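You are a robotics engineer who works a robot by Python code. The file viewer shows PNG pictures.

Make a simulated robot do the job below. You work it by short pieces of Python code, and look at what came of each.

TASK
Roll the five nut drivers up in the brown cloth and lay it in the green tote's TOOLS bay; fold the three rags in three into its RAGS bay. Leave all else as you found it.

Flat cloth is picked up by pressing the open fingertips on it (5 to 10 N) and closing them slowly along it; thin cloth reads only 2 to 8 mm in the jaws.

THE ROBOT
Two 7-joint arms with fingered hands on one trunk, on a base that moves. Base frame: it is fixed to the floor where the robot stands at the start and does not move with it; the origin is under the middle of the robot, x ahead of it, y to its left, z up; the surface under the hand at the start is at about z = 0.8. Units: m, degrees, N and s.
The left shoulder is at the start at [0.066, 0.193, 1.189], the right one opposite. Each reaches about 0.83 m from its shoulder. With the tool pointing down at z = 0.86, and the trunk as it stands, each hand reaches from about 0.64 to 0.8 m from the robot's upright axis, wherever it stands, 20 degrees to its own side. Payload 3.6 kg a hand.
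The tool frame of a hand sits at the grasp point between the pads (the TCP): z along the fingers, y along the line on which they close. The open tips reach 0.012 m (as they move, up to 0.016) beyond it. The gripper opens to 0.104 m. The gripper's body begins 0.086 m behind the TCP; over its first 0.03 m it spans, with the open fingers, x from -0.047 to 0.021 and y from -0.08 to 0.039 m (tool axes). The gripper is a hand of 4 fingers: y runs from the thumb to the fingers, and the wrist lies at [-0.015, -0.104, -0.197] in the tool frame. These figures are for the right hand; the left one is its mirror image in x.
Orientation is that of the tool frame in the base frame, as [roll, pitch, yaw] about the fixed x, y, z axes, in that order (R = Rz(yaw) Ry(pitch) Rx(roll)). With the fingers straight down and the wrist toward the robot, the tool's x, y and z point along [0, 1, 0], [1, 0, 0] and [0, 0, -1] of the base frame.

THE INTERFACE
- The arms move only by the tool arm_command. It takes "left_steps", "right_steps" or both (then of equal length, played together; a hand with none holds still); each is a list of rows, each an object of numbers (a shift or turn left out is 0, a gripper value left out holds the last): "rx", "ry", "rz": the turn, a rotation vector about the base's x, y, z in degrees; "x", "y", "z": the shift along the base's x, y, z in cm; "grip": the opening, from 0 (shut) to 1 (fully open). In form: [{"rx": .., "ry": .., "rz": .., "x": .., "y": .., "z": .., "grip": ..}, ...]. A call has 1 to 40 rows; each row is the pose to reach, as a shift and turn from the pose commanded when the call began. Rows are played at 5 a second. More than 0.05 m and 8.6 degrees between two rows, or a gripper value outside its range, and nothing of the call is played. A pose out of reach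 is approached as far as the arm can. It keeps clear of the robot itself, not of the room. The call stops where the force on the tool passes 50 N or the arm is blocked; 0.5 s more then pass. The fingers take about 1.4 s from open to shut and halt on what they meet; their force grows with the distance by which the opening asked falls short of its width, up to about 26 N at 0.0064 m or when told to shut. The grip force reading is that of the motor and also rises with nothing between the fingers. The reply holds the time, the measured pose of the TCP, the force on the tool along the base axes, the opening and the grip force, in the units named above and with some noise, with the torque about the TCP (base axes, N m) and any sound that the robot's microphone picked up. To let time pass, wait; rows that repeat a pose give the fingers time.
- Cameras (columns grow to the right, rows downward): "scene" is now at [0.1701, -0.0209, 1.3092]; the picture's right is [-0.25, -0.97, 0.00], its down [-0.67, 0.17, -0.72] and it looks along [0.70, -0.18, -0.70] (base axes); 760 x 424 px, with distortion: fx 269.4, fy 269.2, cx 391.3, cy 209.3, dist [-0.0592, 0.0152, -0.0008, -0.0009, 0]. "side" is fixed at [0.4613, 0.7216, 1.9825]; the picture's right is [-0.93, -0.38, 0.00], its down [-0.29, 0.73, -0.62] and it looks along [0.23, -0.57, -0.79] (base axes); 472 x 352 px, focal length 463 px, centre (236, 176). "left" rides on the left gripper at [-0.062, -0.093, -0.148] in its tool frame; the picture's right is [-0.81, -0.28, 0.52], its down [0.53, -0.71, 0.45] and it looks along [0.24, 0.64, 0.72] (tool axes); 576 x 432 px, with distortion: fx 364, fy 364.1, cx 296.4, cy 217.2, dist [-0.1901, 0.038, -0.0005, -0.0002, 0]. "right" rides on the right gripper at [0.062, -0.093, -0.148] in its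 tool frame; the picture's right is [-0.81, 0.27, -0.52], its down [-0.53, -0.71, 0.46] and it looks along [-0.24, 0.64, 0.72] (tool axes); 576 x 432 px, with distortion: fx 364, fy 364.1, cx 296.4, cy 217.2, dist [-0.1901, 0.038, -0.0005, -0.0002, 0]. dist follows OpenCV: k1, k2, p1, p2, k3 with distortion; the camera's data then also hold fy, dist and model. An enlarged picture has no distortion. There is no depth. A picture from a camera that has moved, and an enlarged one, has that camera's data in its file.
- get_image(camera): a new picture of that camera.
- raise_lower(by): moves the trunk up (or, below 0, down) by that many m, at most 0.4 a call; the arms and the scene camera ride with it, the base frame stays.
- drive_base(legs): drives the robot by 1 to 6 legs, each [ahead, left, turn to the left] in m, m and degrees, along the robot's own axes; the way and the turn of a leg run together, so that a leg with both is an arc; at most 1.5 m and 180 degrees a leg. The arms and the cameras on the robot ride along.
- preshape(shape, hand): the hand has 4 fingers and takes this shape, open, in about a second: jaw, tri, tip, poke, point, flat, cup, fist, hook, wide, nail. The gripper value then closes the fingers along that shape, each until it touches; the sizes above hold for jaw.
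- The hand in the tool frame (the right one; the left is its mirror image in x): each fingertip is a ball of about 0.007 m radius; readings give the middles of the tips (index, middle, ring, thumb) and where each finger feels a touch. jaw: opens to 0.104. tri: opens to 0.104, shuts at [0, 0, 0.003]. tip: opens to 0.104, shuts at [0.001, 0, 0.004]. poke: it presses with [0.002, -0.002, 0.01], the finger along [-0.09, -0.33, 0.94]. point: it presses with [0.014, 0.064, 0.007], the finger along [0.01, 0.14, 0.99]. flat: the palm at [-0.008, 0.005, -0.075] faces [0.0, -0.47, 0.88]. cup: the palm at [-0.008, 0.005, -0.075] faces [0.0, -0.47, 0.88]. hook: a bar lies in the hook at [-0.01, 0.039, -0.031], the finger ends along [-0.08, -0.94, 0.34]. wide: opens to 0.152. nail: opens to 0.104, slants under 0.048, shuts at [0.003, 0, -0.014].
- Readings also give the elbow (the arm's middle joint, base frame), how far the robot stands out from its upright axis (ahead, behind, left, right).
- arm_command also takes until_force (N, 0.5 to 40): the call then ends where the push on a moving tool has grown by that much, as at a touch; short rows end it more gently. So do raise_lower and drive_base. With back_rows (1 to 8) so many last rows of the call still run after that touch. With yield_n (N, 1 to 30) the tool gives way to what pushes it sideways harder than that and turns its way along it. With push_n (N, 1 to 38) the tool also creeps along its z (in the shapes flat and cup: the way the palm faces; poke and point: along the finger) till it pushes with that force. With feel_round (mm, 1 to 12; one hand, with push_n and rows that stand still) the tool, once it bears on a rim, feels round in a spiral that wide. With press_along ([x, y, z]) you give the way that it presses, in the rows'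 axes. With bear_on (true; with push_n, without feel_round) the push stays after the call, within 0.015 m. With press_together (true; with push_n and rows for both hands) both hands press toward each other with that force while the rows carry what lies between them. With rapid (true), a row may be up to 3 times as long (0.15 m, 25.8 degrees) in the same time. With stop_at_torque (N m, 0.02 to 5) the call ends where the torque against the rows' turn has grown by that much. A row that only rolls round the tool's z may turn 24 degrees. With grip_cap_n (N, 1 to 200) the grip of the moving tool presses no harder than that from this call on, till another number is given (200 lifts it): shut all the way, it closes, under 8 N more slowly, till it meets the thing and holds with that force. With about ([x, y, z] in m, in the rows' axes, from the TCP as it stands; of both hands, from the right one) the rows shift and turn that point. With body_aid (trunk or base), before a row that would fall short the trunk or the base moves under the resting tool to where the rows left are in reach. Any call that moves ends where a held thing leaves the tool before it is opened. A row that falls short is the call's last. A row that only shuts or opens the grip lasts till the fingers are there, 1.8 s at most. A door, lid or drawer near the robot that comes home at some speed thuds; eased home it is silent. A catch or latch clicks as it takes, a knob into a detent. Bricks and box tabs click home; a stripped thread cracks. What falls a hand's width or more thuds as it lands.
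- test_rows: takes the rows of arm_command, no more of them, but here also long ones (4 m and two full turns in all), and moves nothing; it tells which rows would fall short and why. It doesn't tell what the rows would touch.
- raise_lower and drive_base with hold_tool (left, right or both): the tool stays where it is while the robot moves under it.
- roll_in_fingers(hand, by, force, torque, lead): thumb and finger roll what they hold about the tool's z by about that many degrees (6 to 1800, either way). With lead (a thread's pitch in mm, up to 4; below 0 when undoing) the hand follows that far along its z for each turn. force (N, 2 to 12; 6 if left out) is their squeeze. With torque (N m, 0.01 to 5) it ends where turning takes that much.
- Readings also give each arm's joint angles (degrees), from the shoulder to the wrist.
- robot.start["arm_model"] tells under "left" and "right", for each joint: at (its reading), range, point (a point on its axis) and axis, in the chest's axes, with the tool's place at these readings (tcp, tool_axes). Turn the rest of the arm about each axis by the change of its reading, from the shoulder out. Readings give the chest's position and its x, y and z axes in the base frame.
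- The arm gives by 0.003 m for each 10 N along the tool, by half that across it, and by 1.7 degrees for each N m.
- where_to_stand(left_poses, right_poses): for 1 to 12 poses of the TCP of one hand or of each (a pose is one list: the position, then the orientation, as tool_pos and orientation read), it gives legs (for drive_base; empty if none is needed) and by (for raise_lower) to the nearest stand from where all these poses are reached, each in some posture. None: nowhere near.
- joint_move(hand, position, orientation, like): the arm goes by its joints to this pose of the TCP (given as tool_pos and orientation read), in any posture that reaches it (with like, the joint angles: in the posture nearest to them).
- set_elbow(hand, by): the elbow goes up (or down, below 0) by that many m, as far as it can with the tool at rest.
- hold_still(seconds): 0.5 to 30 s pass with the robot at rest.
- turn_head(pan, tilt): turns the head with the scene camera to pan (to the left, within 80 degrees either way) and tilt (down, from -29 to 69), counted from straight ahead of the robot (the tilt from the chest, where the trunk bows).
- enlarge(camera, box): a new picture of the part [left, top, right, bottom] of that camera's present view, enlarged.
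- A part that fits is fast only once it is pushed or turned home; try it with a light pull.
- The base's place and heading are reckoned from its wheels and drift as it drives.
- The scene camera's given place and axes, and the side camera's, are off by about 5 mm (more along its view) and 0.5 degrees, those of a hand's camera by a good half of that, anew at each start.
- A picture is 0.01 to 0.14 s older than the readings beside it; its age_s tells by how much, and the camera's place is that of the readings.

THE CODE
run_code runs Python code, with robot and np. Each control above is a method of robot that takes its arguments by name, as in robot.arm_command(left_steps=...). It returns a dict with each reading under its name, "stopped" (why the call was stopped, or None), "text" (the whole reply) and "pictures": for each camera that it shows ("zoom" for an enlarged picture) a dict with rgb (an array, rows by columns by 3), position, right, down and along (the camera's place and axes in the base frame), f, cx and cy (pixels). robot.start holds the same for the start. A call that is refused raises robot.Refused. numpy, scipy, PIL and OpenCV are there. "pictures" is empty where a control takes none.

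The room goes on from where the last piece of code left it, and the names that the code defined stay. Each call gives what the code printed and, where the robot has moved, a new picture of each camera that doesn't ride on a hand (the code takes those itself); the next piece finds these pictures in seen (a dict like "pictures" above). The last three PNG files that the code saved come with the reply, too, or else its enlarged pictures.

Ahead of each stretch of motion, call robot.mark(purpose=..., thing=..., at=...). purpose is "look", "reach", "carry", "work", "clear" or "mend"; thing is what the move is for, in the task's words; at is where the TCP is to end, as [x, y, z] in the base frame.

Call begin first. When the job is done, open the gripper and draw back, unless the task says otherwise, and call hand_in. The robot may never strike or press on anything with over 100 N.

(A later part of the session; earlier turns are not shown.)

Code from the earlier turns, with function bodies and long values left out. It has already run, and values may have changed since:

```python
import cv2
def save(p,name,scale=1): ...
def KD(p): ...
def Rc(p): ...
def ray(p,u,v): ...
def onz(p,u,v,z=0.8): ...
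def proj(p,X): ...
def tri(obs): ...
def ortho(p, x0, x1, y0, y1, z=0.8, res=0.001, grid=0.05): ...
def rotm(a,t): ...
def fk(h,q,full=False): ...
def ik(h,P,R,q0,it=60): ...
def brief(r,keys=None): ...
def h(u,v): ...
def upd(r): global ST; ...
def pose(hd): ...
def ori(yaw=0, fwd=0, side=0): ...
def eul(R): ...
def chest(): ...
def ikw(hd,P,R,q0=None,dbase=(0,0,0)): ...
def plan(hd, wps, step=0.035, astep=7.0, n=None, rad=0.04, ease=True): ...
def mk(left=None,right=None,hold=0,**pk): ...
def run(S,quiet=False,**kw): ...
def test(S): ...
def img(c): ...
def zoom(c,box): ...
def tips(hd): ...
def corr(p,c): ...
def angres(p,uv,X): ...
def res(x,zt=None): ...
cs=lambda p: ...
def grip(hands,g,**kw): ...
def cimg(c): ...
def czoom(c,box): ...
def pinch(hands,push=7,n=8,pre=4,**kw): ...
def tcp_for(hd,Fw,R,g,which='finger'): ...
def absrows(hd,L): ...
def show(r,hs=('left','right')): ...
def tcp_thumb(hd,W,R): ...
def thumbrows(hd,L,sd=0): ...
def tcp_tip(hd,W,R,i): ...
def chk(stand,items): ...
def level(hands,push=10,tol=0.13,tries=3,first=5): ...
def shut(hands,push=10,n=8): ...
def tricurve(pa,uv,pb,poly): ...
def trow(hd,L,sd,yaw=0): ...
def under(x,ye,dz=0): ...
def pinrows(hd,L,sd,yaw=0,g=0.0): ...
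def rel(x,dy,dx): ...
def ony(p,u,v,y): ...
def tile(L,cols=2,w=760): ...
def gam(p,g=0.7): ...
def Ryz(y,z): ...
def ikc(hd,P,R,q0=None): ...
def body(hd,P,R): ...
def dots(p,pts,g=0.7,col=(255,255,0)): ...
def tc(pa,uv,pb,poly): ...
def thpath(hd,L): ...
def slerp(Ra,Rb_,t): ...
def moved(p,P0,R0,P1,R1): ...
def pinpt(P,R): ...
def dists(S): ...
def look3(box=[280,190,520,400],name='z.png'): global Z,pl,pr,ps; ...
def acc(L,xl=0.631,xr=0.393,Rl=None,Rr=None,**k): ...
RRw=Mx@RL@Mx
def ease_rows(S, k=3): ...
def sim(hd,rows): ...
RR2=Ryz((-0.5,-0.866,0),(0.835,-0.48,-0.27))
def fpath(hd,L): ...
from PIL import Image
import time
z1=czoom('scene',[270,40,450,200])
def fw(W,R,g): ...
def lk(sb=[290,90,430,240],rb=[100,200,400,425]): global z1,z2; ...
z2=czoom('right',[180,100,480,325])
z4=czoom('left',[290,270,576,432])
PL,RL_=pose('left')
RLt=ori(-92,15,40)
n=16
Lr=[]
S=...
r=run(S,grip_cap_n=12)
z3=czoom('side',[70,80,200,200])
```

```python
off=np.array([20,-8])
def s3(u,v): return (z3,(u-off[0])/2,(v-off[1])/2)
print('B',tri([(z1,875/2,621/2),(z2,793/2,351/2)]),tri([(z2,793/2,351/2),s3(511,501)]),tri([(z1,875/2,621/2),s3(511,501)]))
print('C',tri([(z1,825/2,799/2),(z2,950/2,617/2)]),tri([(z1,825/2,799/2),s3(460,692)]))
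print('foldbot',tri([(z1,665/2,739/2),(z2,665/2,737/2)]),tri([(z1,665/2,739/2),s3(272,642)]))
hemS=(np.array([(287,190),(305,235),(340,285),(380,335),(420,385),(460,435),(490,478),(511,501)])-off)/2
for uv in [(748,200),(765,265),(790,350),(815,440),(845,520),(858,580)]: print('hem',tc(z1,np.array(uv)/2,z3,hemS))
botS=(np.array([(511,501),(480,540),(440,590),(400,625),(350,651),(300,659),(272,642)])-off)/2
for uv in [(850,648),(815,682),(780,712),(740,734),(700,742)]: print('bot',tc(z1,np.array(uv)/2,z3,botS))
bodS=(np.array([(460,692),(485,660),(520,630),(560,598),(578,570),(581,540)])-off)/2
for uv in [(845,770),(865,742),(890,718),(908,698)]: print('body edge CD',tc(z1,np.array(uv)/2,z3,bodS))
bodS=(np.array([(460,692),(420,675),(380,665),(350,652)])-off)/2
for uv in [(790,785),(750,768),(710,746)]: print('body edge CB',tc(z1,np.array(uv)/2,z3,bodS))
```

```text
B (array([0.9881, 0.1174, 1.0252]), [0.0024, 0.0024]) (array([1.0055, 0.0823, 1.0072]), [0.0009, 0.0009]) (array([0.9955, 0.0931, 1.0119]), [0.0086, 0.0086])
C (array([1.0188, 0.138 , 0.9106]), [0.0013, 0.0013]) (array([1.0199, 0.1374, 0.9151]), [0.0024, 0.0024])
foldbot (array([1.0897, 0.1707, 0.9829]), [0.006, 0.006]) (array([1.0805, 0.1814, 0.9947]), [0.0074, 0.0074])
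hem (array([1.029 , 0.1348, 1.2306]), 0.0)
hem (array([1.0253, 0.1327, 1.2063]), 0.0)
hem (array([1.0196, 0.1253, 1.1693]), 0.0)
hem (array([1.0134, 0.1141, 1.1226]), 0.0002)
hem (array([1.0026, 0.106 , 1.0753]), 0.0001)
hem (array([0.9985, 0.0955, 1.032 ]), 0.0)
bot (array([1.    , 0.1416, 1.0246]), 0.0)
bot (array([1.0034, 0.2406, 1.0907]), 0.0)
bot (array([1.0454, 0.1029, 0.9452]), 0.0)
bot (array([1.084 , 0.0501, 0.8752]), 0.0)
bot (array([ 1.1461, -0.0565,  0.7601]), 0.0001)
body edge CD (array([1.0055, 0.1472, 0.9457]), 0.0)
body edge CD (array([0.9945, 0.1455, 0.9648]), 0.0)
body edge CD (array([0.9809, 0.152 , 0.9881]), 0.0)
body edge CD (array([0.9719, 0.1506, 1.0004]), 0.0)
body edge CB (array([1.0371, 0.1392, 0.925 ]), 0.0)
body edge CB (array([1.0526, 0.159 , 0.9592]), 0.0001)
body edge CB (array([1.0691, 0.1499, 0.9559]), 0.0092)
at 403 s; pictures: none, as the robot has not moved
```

```python
def redmask(a):
    a=a.astype(float);return (a[...,0]>1.35*a[...,1])&(a[...,0]>1.35*a[...,2])&(abs(a[...,1]-a[...,2])<0.22*a[...,0])
fr=[]
t0=time.time()
for i in range(12):
    r=robot.enlarge(camera='side',box=[70,80,200,200]);p=r['pictures']['zoom']
    fr.append((r.get('time_s'),p))
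print([f[0] for f in fr], time.time()-t0)
im=np.vstack([np.hstack([f[1]['rgb'][40:352,110:330] for f in fr[j*6:j*6+6]]) for j in range(2)])
Image.fromarray((255*(im/255.)**0.55).astype(np.uint8)).save('a.png')
```

```text
[None, None, None, None, None, None, None, None, None, None, None, None] 28.985589027404785
at 408 s; pictures: a.png
```

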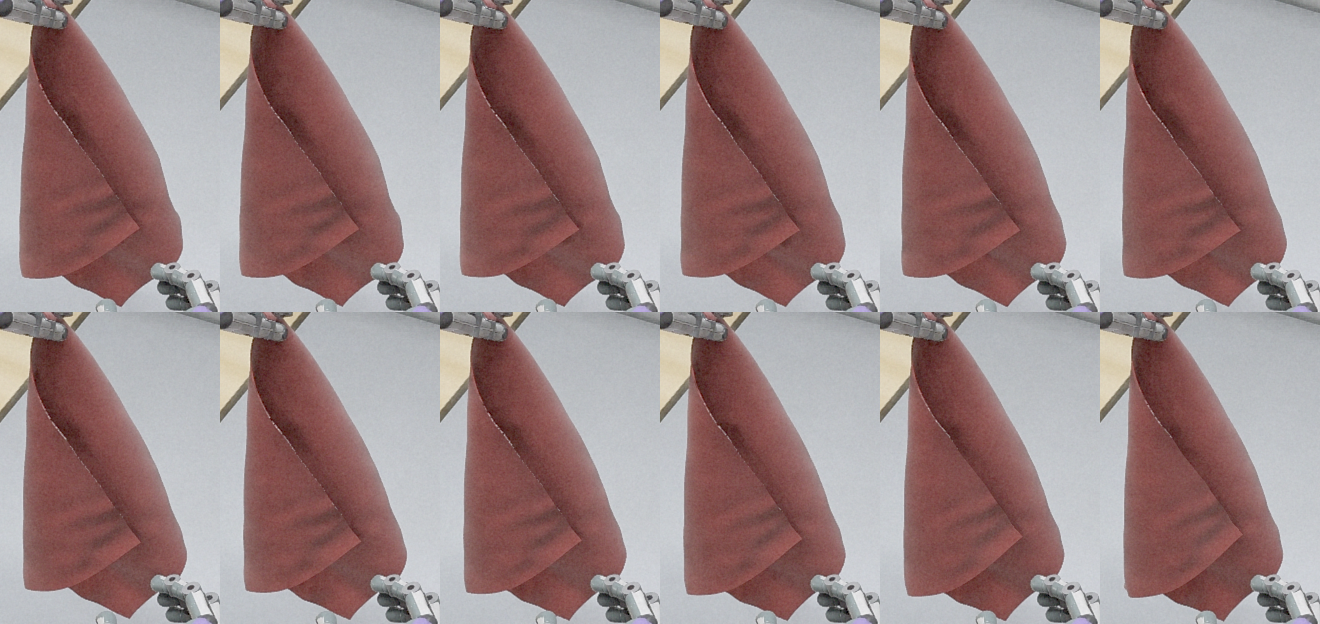

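```python
time.sleep(3)
z1=czoom('scene',[300,150,420,280]); z2=czoom('right',[100,200,400,425]); z3=czoom('side',[90,130,170,205])
save(gam(z1,0.5),'a.png',2); save(gam(z2,0.6),'b.png',2); save(gam(z3,0.5),'c.png',2)
print(proj(z3,tips('right'))*2)
```

```text
[[597.864  540.1662]
 [619.9598 585.7663]
 [645.6076 637.6181]
 [432.6825 656.4234]]
at 410 s; pictures: a.png, b.png, c.png
```

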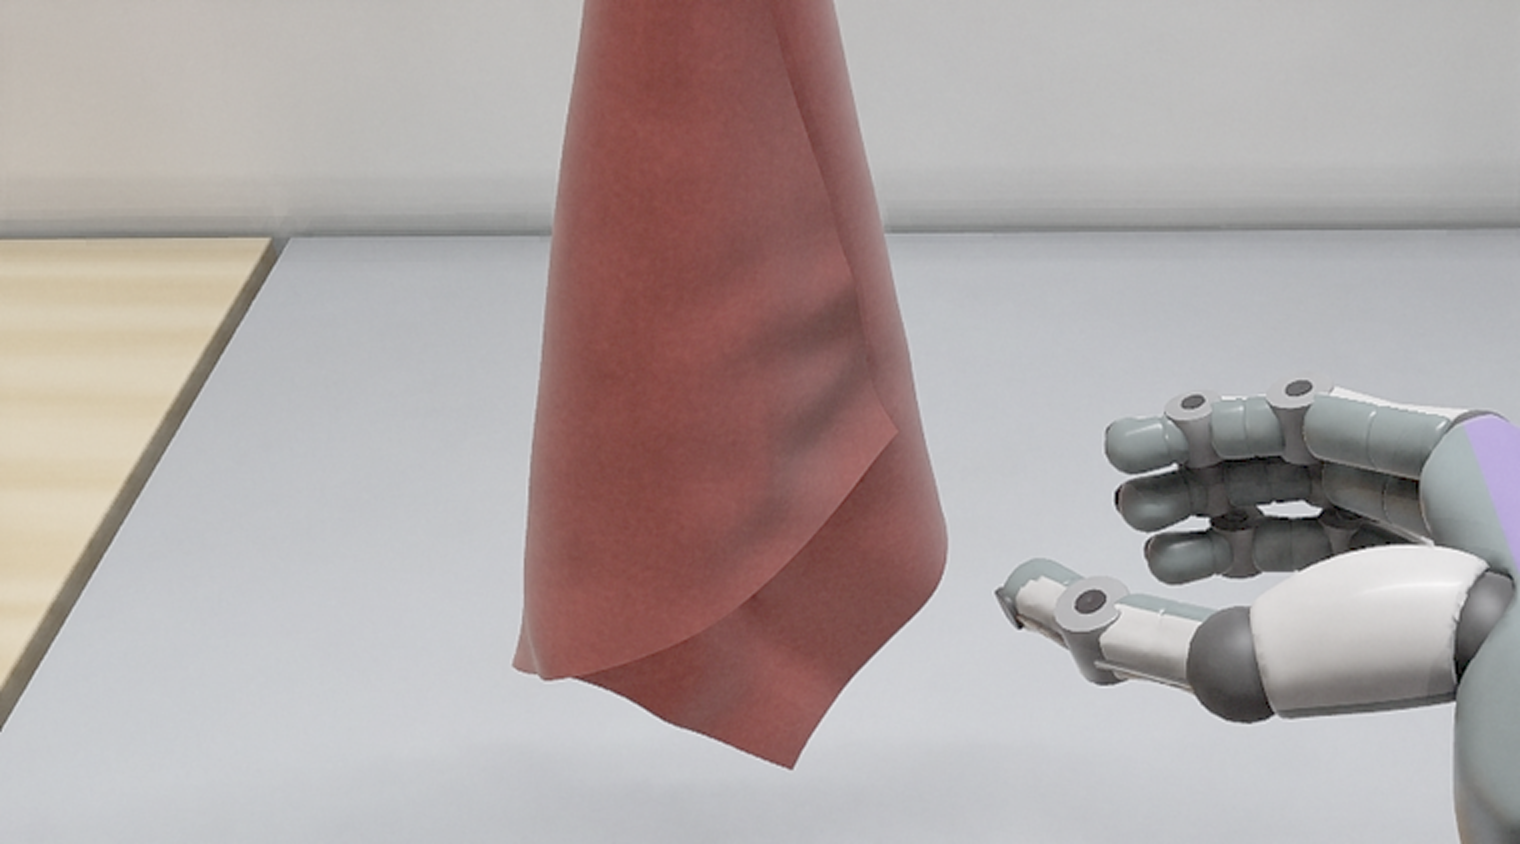

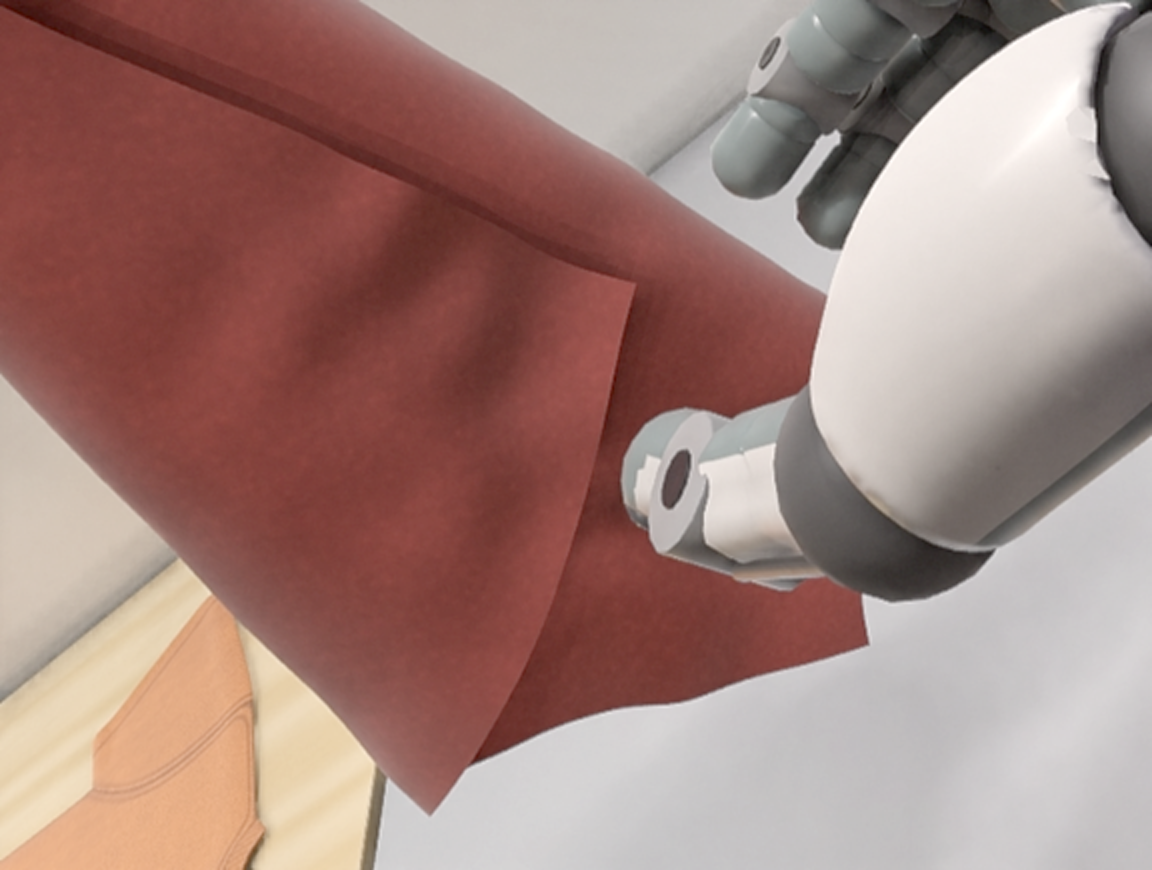

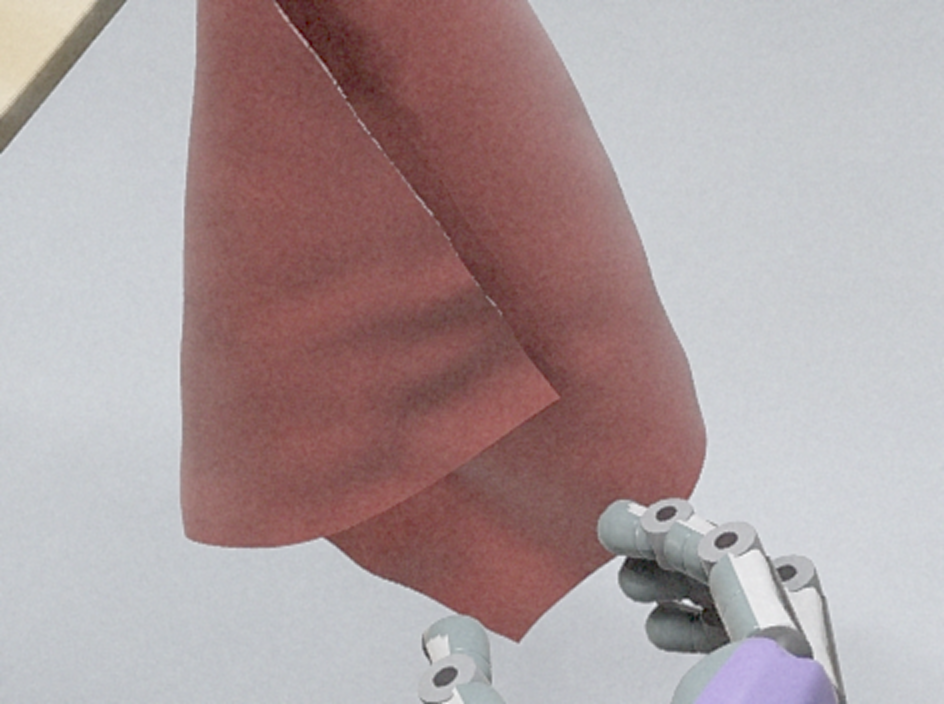

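```python
off=np.array([27,-10])
def s3(u,v): return (z3,(u-off[0])/2,(v-off[1])/2)
print('B',tri([(z1,897/2,431/2),(z2,636/2,284/2)]),tri([(z2,636/2,284/2),s3(560,399)]),tri([(z1,897/2,431/2),s3(560,399)]))
print('C',tri([(z1,793/2,769/2),(z2,870/2,643/2)]),tri([(z1,793/2,769/2),s3(521,642)]))
print('foldbot',tri([(z1,512/2,666/2),(z2,430/2,816/2)]))
hemS=(np.array([(277,0),(330,75),(380,148),(440,225),(490,298),(525,355),(560,399)])-off)/2
for uv in [(780,50),(810,145),(845,255),(862,335),(876,395)]: print('hem',tc(z1,np.array(uv)/2,z3,hemS))
botR=np.array([(636,284),(615,380),(590,480),(560,580),(520,670),(470,765),(430,816)])/2
for uv in [(860,478),(815,535),(760,590),(700,632),(620,665)]: print('bot',tc(z1,np.array(uv)/2,z2,botR))
bodS=(np.array([(521,642),(545,612),(580,583),(615,560),(690,497),(702,470),(706,440)])-off)/2
for uv in [(820,718),(850,675),(890,635),(925,602),(942,575)]: print('body edge CD',tc(z1,np.array(uv)/2,z3,bodS))
bodR=np.array([(870,643),(770,670),(680,703),(600,712),(540,735),(470,767)])/2
for uv in [(740,748),(680,725),(630,698),(580,678)]: print('body edge CB',tc(z1,np.array(uv)/2,z2,bodR))
# outline planes of the far fold
for nm,p,uvs in (('scene',z1,[(885,220),(910,380),(945,520)]),('right',z2,[(500,90),(650,180),(820,295)])):
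    for u,v in uvs: print(nm,[np.round(ony(p,u/2,v/2,y),3) for y in (0.09,0.06,0.03)])
for u,v in [(600,130),(650,280),(700,400)]: print('side',[np.round(ony(*s3(u,v),y),3) for y in (0.09,0.06,0.03)])
```

```text
B (array([0.9892, 0.1169, 1.0258]), [0.0015, 0.0015]) (array([0.9908, 0.1147, 1.0228]), [0.0004, 0.0004]) (array([0.9884, 0.1172, 1.0273]), [0.0005, 0.0005])
C (array([1.0253, 0.1246, 0.8943]), [0.0014, 0.0014]) (array([1.0261, 0.12  , 0.8918]), [0.0003, 0.0003])
foldbot (array([1.0909, 0.1727, 0.9862]), [0.0033, 0.0033])
hem (array([1.0114, 0.1358, 1.152 ]), 0.0)
hem (array([1.0065, 0.1315, 1.1254]), 0.0001)
hem (array([1.    , 0.1261, 1.0911]), 0.0001)
hem (array([0.997 , 0.1213, 1.0633]), 0.0001)
hem (array([0.9941, 0.118 , 1.041 ]), 0.0)
bot (array([0.9987, 0.1279, 1.0198]), 0.0001)
bot (array([1.0098, 0.1481, 1.0162]), 0.0)
bot (array([1.0232, 0.1644, 1.0112]), 0.0)
bot (array([1.038 , 0.1757, 1.0068]), 0.0)
bot (array([1.0594, 0.1787, 0.9976]), 0.0)
body edge CD (array([1.0173, 0.1101, 0.9046]), 0.0)
body edge CD (array([1.0085, 0.0932, 0.9071]), 0.0)
body edge CD (array([0.9946, 0.0948, 0.9272]), 0.0)
body edge CD (array([0.9828, 0.0995, 0.9462]), 0.0)
body edge CD (array([0.9775, 0.0914, 0.9503]), 0.0001)
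body edge CB (array([1.0379, 0.1424, 0.9259]), 0.0)
body edge CB (array([1.0526, 0.1523, 0.9464]), 0.0001)
body edge CB (array([1.0655, 0.1538, 0.9591]), 0.0)
body edge CB (array([1.0723, 0.1735, 0.9873]), 0.0)
scene [array([0.992, 0.09 , 1.08 ]), array([0.994, 0.06 , 1.062]), array([0.996, 0.03 , 1.045])]
scene [array([0.986, 0.09 , 1.026]), array([0.988, 0.06 , 1.004]), array([0.989, 0.03 , 0.982])]
scene [array([0.976, 0.09 , 0.972]), array([0.977, 0.06 , 0.946]), array([0.978, 0.03 , 0.921])]
right [array([0.988, 0.09 , 1.071]), array([1.002, 0.06 , 1.06 ]), array([1.015, 0.03 , 1.05 ])]
right [array([0.98 , 0.09 , 1.029]), array([0.993, 0.06 , 1.013]), array([1.006, 0.03 , 0.997])]
right [array([0.973, 0.09 , 0.971]), array([0.985, 0.06 , 0.948]), array([0.997, 0.03 , 0.926])]
side [array([0.974, 0.09 , 1.117]), array([0.998, 0.06 , 1.076]), array([1.023, 0.03 , 1.035])]
side [array([0.969, 0.09 , 1.057]), array([0.994, 0.06 , 1.013]), array([1.018, 0.03 , 0.969])]
side [array([0.962, 0.09 , 1.007]), array([0.986, 0.06 , 0.961]), array([1.009, 0.03 , 0.914])]
at 410 s; pictures: none, as the robot has not moved
```

```python
PL,RL_=pose('left')
for P in ([1.025,0.11,1.27],[1.025,0.125,1.27],[1.04,0.14,1.27],[1.04,0.14,1.24]):
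  for yaw,f,sd in ((-125,15,40),(-140,15,40),(-155,15,40),(-155,10,50),(-170,10,50)):
    R=ori(yaw,f,sd)
    rows=absrows('left',[(PL+(np.array(P)-PL)*t,slerp(RL_,R,t),0) for t in np.linspace(0.1,1,10)])
    print(P,yaw,f,sd,sim('left',rows)[-1],body('left',np.array(P),R))
```

```text
[1.025, 0.11, 1.27] -125 15 40 [118.  27. -43.  63. 119. -90. -86.   0.] {'wrist': array([1.207, 0.123, 1.398]), 'cam': array([1.196, 0.164, 1.317])}
[1.025, 0.11, 1.27] -140 15 40 [ 125.   17.  -44.   38.  123. -107. -103.    0.] {'wrist': array([1.204, 0.075, 1.398]), 'cam': array([1.204, 0.118, 1.317])}
[1.025, 0.11, 1.27] -155 15 40 [ 137.      13.     -91.      21.     164.    -115.    -125.       0.024] {'wrist': array([1.189, 0.03 , 1.398]), 'cam': array([1.2  , 0.072, 1.317])}
[1.025, 0.11, 1.27] -155 10 50 [ 133.   12.  -73.   18.  148. -115. -131.    0.] {'wrist': array([1.206, 0.055, 1.388]), 'cam': array([1.206, 0.084, 1.301])}
[1.025, 0.11, 1.27] -170 10 50 [ 135.      17.     -88.      29.     164.    -115.    -138.       0.042] {'wrist': array([1.186, 0.01 , 1.388]), 'cam': array([1.193, 0.038, 1.301])}
[1.025, 0.125, 1.27] -125 15 40 [116.  29. -43.  68. 120. -88. -83.   0.] {'wrist': array([1.207, 0.138, 1.398]), 'cam': array([1.196, 0.179, 1.317])}
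[1.025, 0.125, 1.27] -140 15 40 [ 122.   20.  -43.   48.  124. -104.  -99.    0.] {'wrist': array([1.204, 0.09 , 1.398]), 'cam': array([1.204, 0.133, 1.317])}
[1.025, 0.125, 1.27] -155 15 40 [ 137.      14.     -91.      24.     164.    -115.    -124.       0.013] {'wrist': array([1.189, 0.045, 1.398]), 'cam': array([1.2  , 0.087, 1.317])}
[1.025, 0.125, 1.27] -155 10 50 [ 123.   16.  -42.   37.  126. -113. -118.    0.] {'wrist': array([1.206, 0.07 , 1.388]), 'cam': array([1.206, 0.099, 1.301])}
[1.025, 0.125, 1.27] -170 10 50 [ 135.      18.     -87.      32.     164.    -115.    -137.       0.032] {'wrist': array([1.186, 0.025, 1.388]), 'cam': array([1.193, 0.053, 1.301])}
[1.04, 0.14, 1.27] -125 15 40 [115.  32. -41.  73. 121. -89. -81.   0.] {'wrist': array([1.222, 0.153, 1.398]), 'cam': array([1.211, 0.194, 1.317])}
[1.04, 0.14, 1.27] -140 15 40 [ 120.   24.  -42.   54.  126. -104.  -95.    0.] {'wrist': array([1.219, 0.105, 1.398]), 'cam': array([1.219, 0.148, 1.317])}
[1.04, 0.14, 1.27] -155 15 40 [ 137.      18.     -90.      29.     164.    -115.    -122.       0.005] {'wrist': array([1.204, 0.06 , 1.398]), 'cam': array([1.215, 0.102, 1.317])}
[1.04, 0.14, 1.27] -155 10 50 [ 120.   21.  -40.   46.  128. -112. -113.    0.] {'wrist': array([1.221, 0.085, 1.388]), 'cam': array([1.221, 0.114, 1.301])}
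[1.04, 0.14, 1.27] -170 10 50 [ 135.      21.     -86.      36.     164.    -115.    -135.       0.025] {'wrist': array([1.201, 0.04 , 1.388]), 'cam': array([1.208, 0.068, 1.301])}
[1.04, 0.14, 1.24] -125 15 40 [111.  34. -42.  77. 121. -86. -82.   0.] {'wrist': array([1.222, 0.153, 1.368]), 'cam': array([1.211, 0.194, 1.287])}
[1.04, 0.14, 1.24] -140 15 40 [ 115.   27.  -42.   60.  126. -101.  -96.    0.] {'wrist': array([1.219, 0.105, 1.368]), 'cam': array([1.219, 0.148, 1.287])}
[1.04, 0.14, 1.24] -155 15 40 [ 128.   19.  -67.   34.  145. -115. -118.    0.] {'wrist': array([1.204, 0.06 , 1.368]), 'cam': array([1.215, 0.102, 1.287])}
[1.04, 0.14, 1.24] -155 10 50 [ 116.   23.  -41.   52.  128. -110. -114.    0.] {'wrist': array([1.221, 0.085, 1.358]), 'cam': array([1.221, 0.114, 1.271])}
[1.04, 0.14, 1.24] -170 10 50 [ 133.      21.     -89.      37.     164.    -115.    -139.       0.017] {'wrist': array([1.201, 0.04 , 1.358]), 'cam': array([1.208, 0.068, 1.271])}
at 410 s; pictures: none, as the robot has not moved
```

```python
RLu=ori(-145,10,48);PLu=np.array([1.035,0.122,1.26])
def RRh(h,p=-15):
    h_,p_=np.radians(h),np.radians(p)
    return Ryz((np.sin(h_),-np.cos(h_),0),(np.cos(h_)*np.cos(p_),np.sin(h_)*np.cos(p_),np.sin(p_)))
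RR3=RRh(-20)
PR,RR_=pose('right');PRn=tcp_for('right',[0.945,0.155,1.018],RR3,0.30,'finger')
n=18;Lr=[];Rr=[]
for i in range(1,n+1):
    t=i/n;s=t*t*t*(10-15*t+6*t*t)
    Lr.append((PL+(PLu-PL)*s,slerp(RL_,RLu,s),0.0));Rr.append((PR+(PRn-PR)*s,slerp(RR_,RR3,s),0.36-0.06*s))
S={'left_steps':absrows('left',Lr),'right_steps':absrows('right',Rr)}
test(S);print(sim('right',S['right_steps'])[-1],sim('left',S['left_steps'])[-1])
robot.mark(purpose='reach',thing='red rag: second corner',at=[float(v) for v in PRn])
r=run(S,grip_cap_n=12); show(r)
time.sleep(3)
z1=czoom('scene',[290,150,410,280]); z2=czoom('right',[100,200,400,425]); z3=czoom('side',[90,130,170,205])
save(gam(z1,0.5),'a.png',2); save(gam(z2,0.6),'b.png',2); save(gam(z3,0.5),'c.png',2)
print(proj(z3,tips('right'))*2)
```

```text
every row is in reach
left fingertips at the last pose, as now bent (base frame): [[1.033, 0.125, 1.255], [1.026, 0.116, 1.267], [1.021, 0.108, 1.281], [1.034, 0.115, 1.26]]
right fingertips at the last pose, as now bent (base frame): [[0.948, 0.151, 1.035], [0.944, 0.151, 1.019], [0.936, 0.153, 1.003], [0.964, 0.199, 1.03]]
[ 66.  51. -59. 131.  -1. -43. 142.   0.] [ 118.   24.  -41.   53.  124. -103. -107.    0.]
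time_s=413.8; stopped=None; left_tool_pos=[1.0345, 0.1219, 1.2608]; left_orientation=[165.0, -47.2, -134.1]; left_wrist_force=[-0.7, -0.7, 0.3]; left_gripper_width=0.0; left_grip_force=11.9; left_joint angles=[117.3, 22.8, -39.0, 52.6, 122.7, -103.8, -107.2]; left_elbow=[1.263, 0.327, 1.2161]; right_tool_pos=[0.952, 0.1762, 1.0305]; right_orientation=[-180.0, -75.0, -20.3]; right_wrist_force=[-0.3, 0.5, -0.1]; right_gripper_width=0.0317; right_grip_force=0.0; right_joint angles=[66.1, 50.9, -59.7, 131.2, -0.8, -43.9, 142.3]; right_elbow=[0.546, 0.463, 1.031]; robot x, y, heading=[0.9659, 0.6823, -89.2]; chest position=[0.9625, 0.636, 1.1974]
  >> ["left joints allow a turn about the tool's z of: [60.0, -270.0]", "right joints allow a turn about the tool's z of: [110.0, -360.0]"]
left F [-0.7, -0.7, 0.3] T [0.05, -0.12, -0.03] touch None w 0.0 gf 11.9 ori [165.0, -47.2, -134.1] pos [1.0345, 0.1219, 1.2608]
right F [-0.3, 0.5, -0.1] T [-0.04, -0.01, 0.04] touch None w 0.0317 gf 0.0 ori [-180.0, -75.0, -20.3] pos [0.952, 0.1762, 1.0305]
[[588.6078 525.5158]
 [608.5254 569.993 ]
 [639.2875 615.642 ]
 [467.0744 643.0064]]
at 417 s; pictures: scene, side, a.png, b.png, c.png
```

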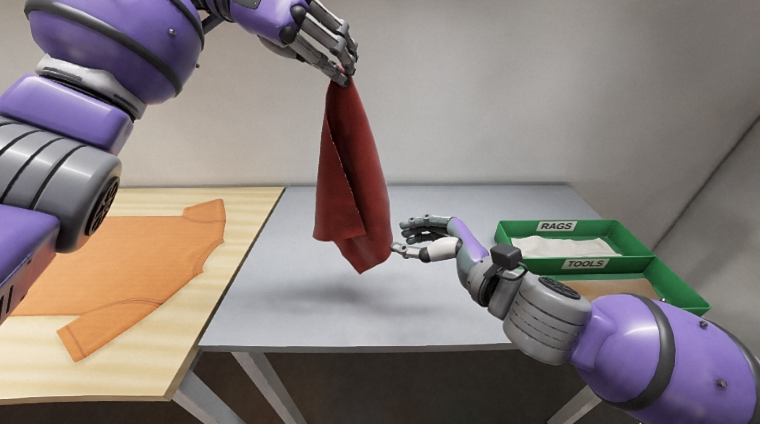

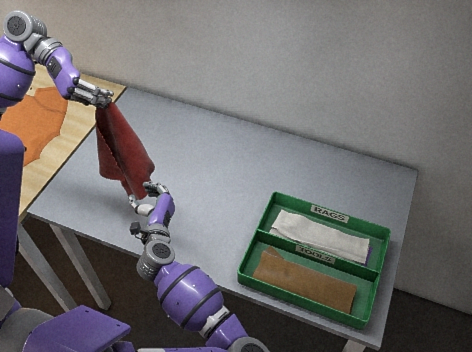

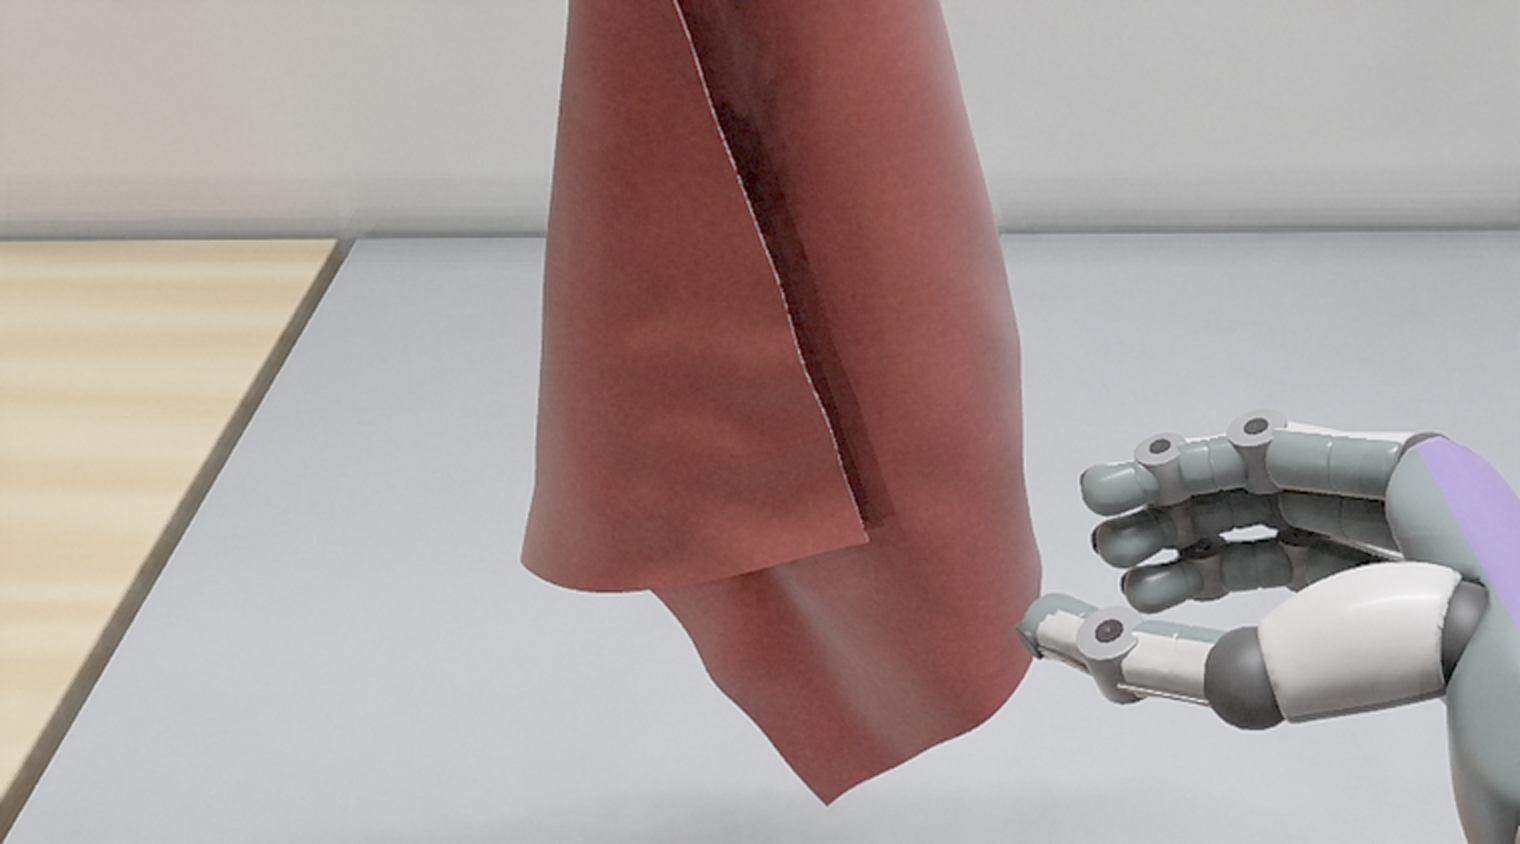

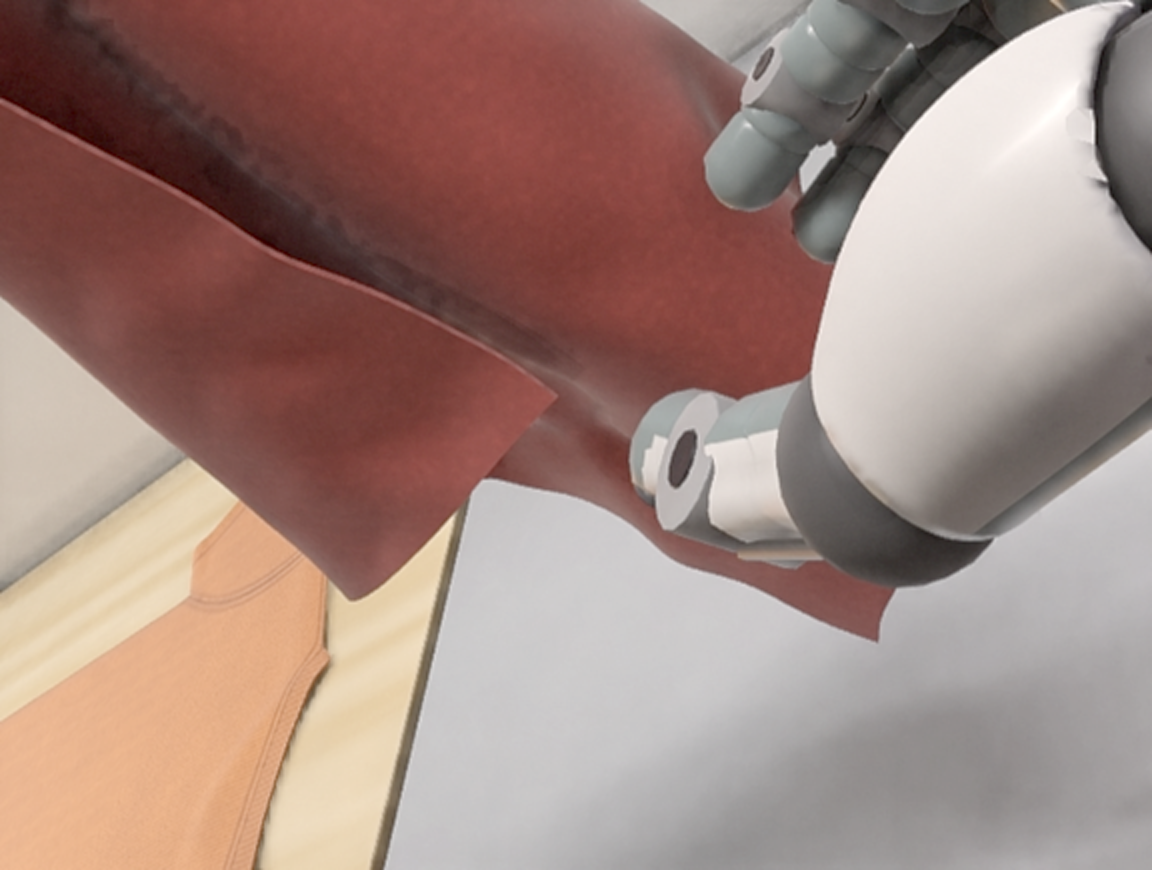

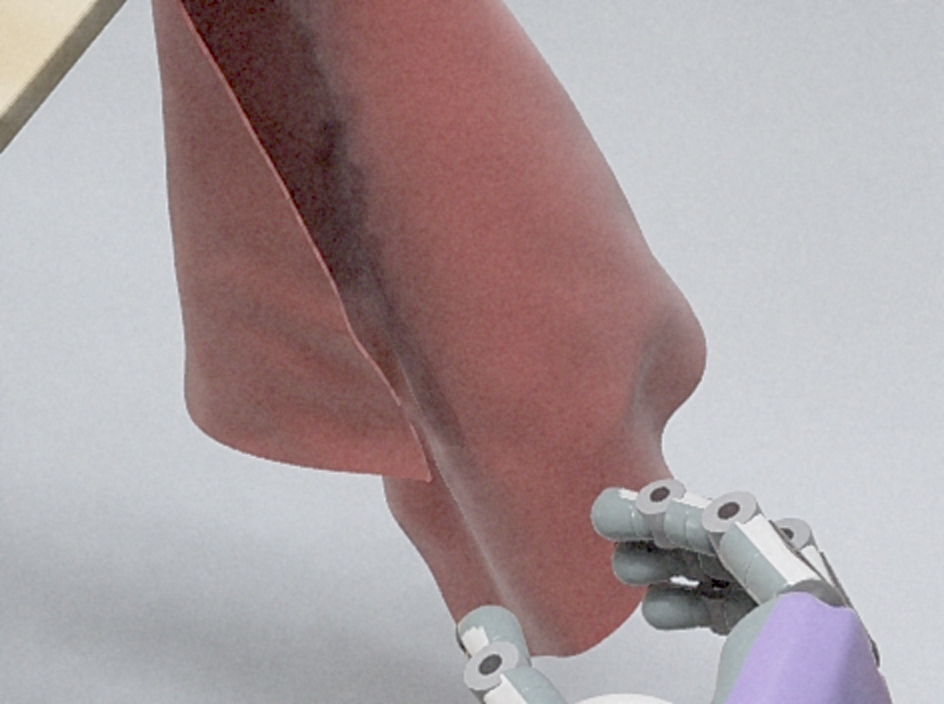

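```python
off=np.array([28,-11])
print('B',tri([(z1,869/2,541/2),(z2,557/2,397/2)]),tri([(z2,557/2,397/2),s3(430,480)]),tri([(z1,869/2,541/2),s3(430,480)]))
print('C',tri([(z1,828/2,805/2),(z2,879/2,642/2)]))
hemR=np.array([(0,100),(100,150),(200,205),(275,252),(400,302),(500,355),(557,397)])/2
for uv in [(740,180),(775,275),(800,350),(830,430),(850,490)]: print('hem',tc(z1,np.array(uv)/2,z2,hemR))
botR=np.array([(557,397),(520,440),(480,485),(440,530),(400,568),(360,600)])/2
for uv in [(820,552),(770,567),(700,582),(620,592)]: print('bot',tc(z1,np.array(uv)/2,z2,botR))
bodR=np.array([(879,642),(800,610),(740,578),(680,560),(630,520),(570,493),(480,478)])/2
for uv in [(790,765),(750,720),(712,675),(690,635),(655,595)]: print('body edge CB',tc(z1,np.array(uv)/2,z2,bodR))
bodS=(np.array([(530,655),(570,655),(600,642),(640,600),(672,470),(662,430),(690,400),(706,355)])-off)/2
for uv in [(870,780),(920,752),(970,730),(1010,695),(1030,660)]: print('body edge CD',tc(z1,np.array(uv)/2,z3,bodS))
# texture stereo of the body behind the flap
def hp(p):
    g=cv2.cvtColor(p['rgb'],cv2.COLOR_RGB2GRAY).astype(np.float32);return g
g1,g2=hp(z1),hp(z2)
def samp(p,g,X):
    uv=proj(p,X).astype(np.float32);return cv2.remap(g,uv[:,0][None],uv[:,1][None],cv2.INTER_LINEAR)[0]
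from scipy.ndimage import gaussian_filter as gf
for xc,zc in ((0.995,1.03),(1.005,1.03),(0.995,1.0),(1.005,1.0),(0.995,1.06),(1.005,1.06)):
    best=[]
    for y in np.arange(0.11,0.17,0.001):
      for sl in (-0.3,0,0.3,0.6):
        xs,zs=np.meshgrid(np.linspace(-0.01,0.01,30),np.linspace(-0.02,0.02,60))
        X=np.c_[xc+xs.ravel(),y+sl*xs.ravel(),zc+zs.ravel()]
        a=samp(z1,g1,X).reshape(60,30);b=samp(z2,g2,X).reshape(60,30)
        a=gf(a,1)-gf(a,3);b=gf(b,1)-gf(b,3)
        best.append((round(float(np.corrcoef(a.ravel(),b.ravel())[0,1]),2),round(y,3),sl))
    print(xc,zc,sorted(best)[::-1][:3])
```

```text
B (array([1.0128, 0.1516, 1.0159]), [0.0014, 0.0014]) (array([1.0165, 0.1478, 1.0118]), [0.0007, 0.0007]) (array([1.0127, 0.1507, 1.0172]), [0.0002, 0.0002])
C (array([1.0346, 0.1331, 0.8874]), [0.0014, 0.0014])
hem (array([1.0393, 0.1416, 1.1196]), 0.0025)
hem (array([1.0306, 0.1487, 1.1003]), 0.0001)
hem (array([1.026 , 0.1505, 1.0794]), 0.0)
hem (array([1.0204, 0.1502, 1.0542]), 0.0)
hem (array([1.0167, 0.1497, 1.034 ]), 0.0001)
bot (array([1.0273, 0.1435, 1.0067]), 0.0)
bot (array([1.0406, 0.1481, 1.0051]), 0.0)
bot (array([1.0604, 0.1487, 1.    ]), 0.0)
bot (array([1.0842, 0.1454, 0.9931]), 0.0)
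body edge CB (array([1.0462, 0.1288, 0.9035]), 0.0)
body edge CB (array([1.0593, 0.1192, 0.9135]), 0.0001)
body edge CB (array([1.0708, 0.1136, 0.9279]), 0.0)
body edge CB (array([1.0776, 0.1067, 0.9387]), 0.0)
body edge CB (array([1.0881, 0.1013, 0.9509]), 0.0)
body edge CD (array([1.0225, 0.1198, 0.8863]), 0.0)
body edge CD (array([1.0038, 0.1365, 0.9185]), 0.0)
body edge CD (array([0.9877, 0.1435, 0.9363]), 0.0001)
body edge CD (array([0.9746, 0.1711, 0.9799]), 0.0)
body edge CD (array([0.9697, 0.134 , 0.9559]), 0.0001)
0.995 1.03 [(0.34, np.float64(0.142), 0.3), (0.34, np.float64(0.134), 0.6), (0.34, np.float64(0.133), 0.6)]
1.005 1.03 [(0.57, np.float64(0.141), 0.6), (0.55, np.float64(0.14), 0.6), (0.49, np.float64(0.139), 0.6)]
0.995 1.0 [(0.25, np.float64(0.135), 0.6), (0.24, np.float64(0.136), 0.6), (0.22, np.float64(0.137), 0.3)]
1.005 1.0 [(0.15, np.float64(0.141), 0.6), (0.15, np.float64(0.14), 0.6), (0.12, np.float64(0.17), -0.3)]
0.995 1.06 [(0.3, np.float64(0.141), 0.6), (0.29, np.float64(0.142), 0.6), (0.29, np.float64(0.133), 0.6)]
1.005 1.06 [(0.41, np.float64(0.148), 0.3), (0.41, np.float64(0.132), 0.6), (0.4, np.float64(0.151), -0.3)]
at 417 s; pictures: none, as the robot has not moved
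```

```python
S=ease_rows(mk(right=[fw([0.980,0.153,1.017],RR3,0.42),fw([0.988,0.143,1.017],RR3,0.42),fw([0.989,0.121,1.017],RR3,0.42)],step=0.008,rad=0.008),2)
print(len(S['right_steps']))
robot.mark(purpose='reach',thing='red rag: second corner',at=[0.999,0.148,1.03])
r=run(S); show(r,('right',)); print(tips('right'))
def lk3():
    global z1,z2,z3
    z2=czoom('right',[150,170,400,358]); z3=czoom('side',[95,135,165,200]); z1=czoom('scene',[295,165,405,270])
    save(gam(z1,0.5),'a.png',2); save(gam(z2,0.6),'b.png',2); save(gam(z3,0.5),'c.png',2)
    print(proj(z3,tips('right'))*2)
time.sleep(1.0);lk3()
```

```text
13
time_s=420.2; stopped=None; right_tool_pos=[0.9977, 0.1482, 1.0292]; right_orientation=[179.6, -75.0, -19.4]; right_wrist_force=[-0.1, 0.6, 0.1]; right_gripper_width=0.0425; right_grip_force=0.0; right_joint angles=[70.3, 40.5, -61.8, 123.4, 0.2, -46.2, 138.8]; right_elbow=[0.59, 0.427, 1.014]; robot x, y, heading=[0.9659, 0.6823, -89.2]; chest position=[0.9625, 0.6358, 1.1968]
  >> ["right joints allow a turn about the tool's z of: [110.0, -340.0]"]
right F [-0.1, 0.6, 0.1] T [-0.03, 0.01, -0.01] touch None w 0.0425 gf 0.0 ori [179.6, -75.0, -19.4] pos [0.9977, 0.1482, 1.0292]
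[[0.9933 0.1195 1.0338]
 [0.9888 0.1207 1.0178]
 [0.9812 0.123  1.0028]
 [1.0099 0.1749 1.0278]]
[[514.7558 400.4181]
 [539.7347 449.9784]
 [572.4096 503.9449]
 [340.7406 564.9121]]
at 422 s; pictures: scene, side, a.png, b.png, c.png
```

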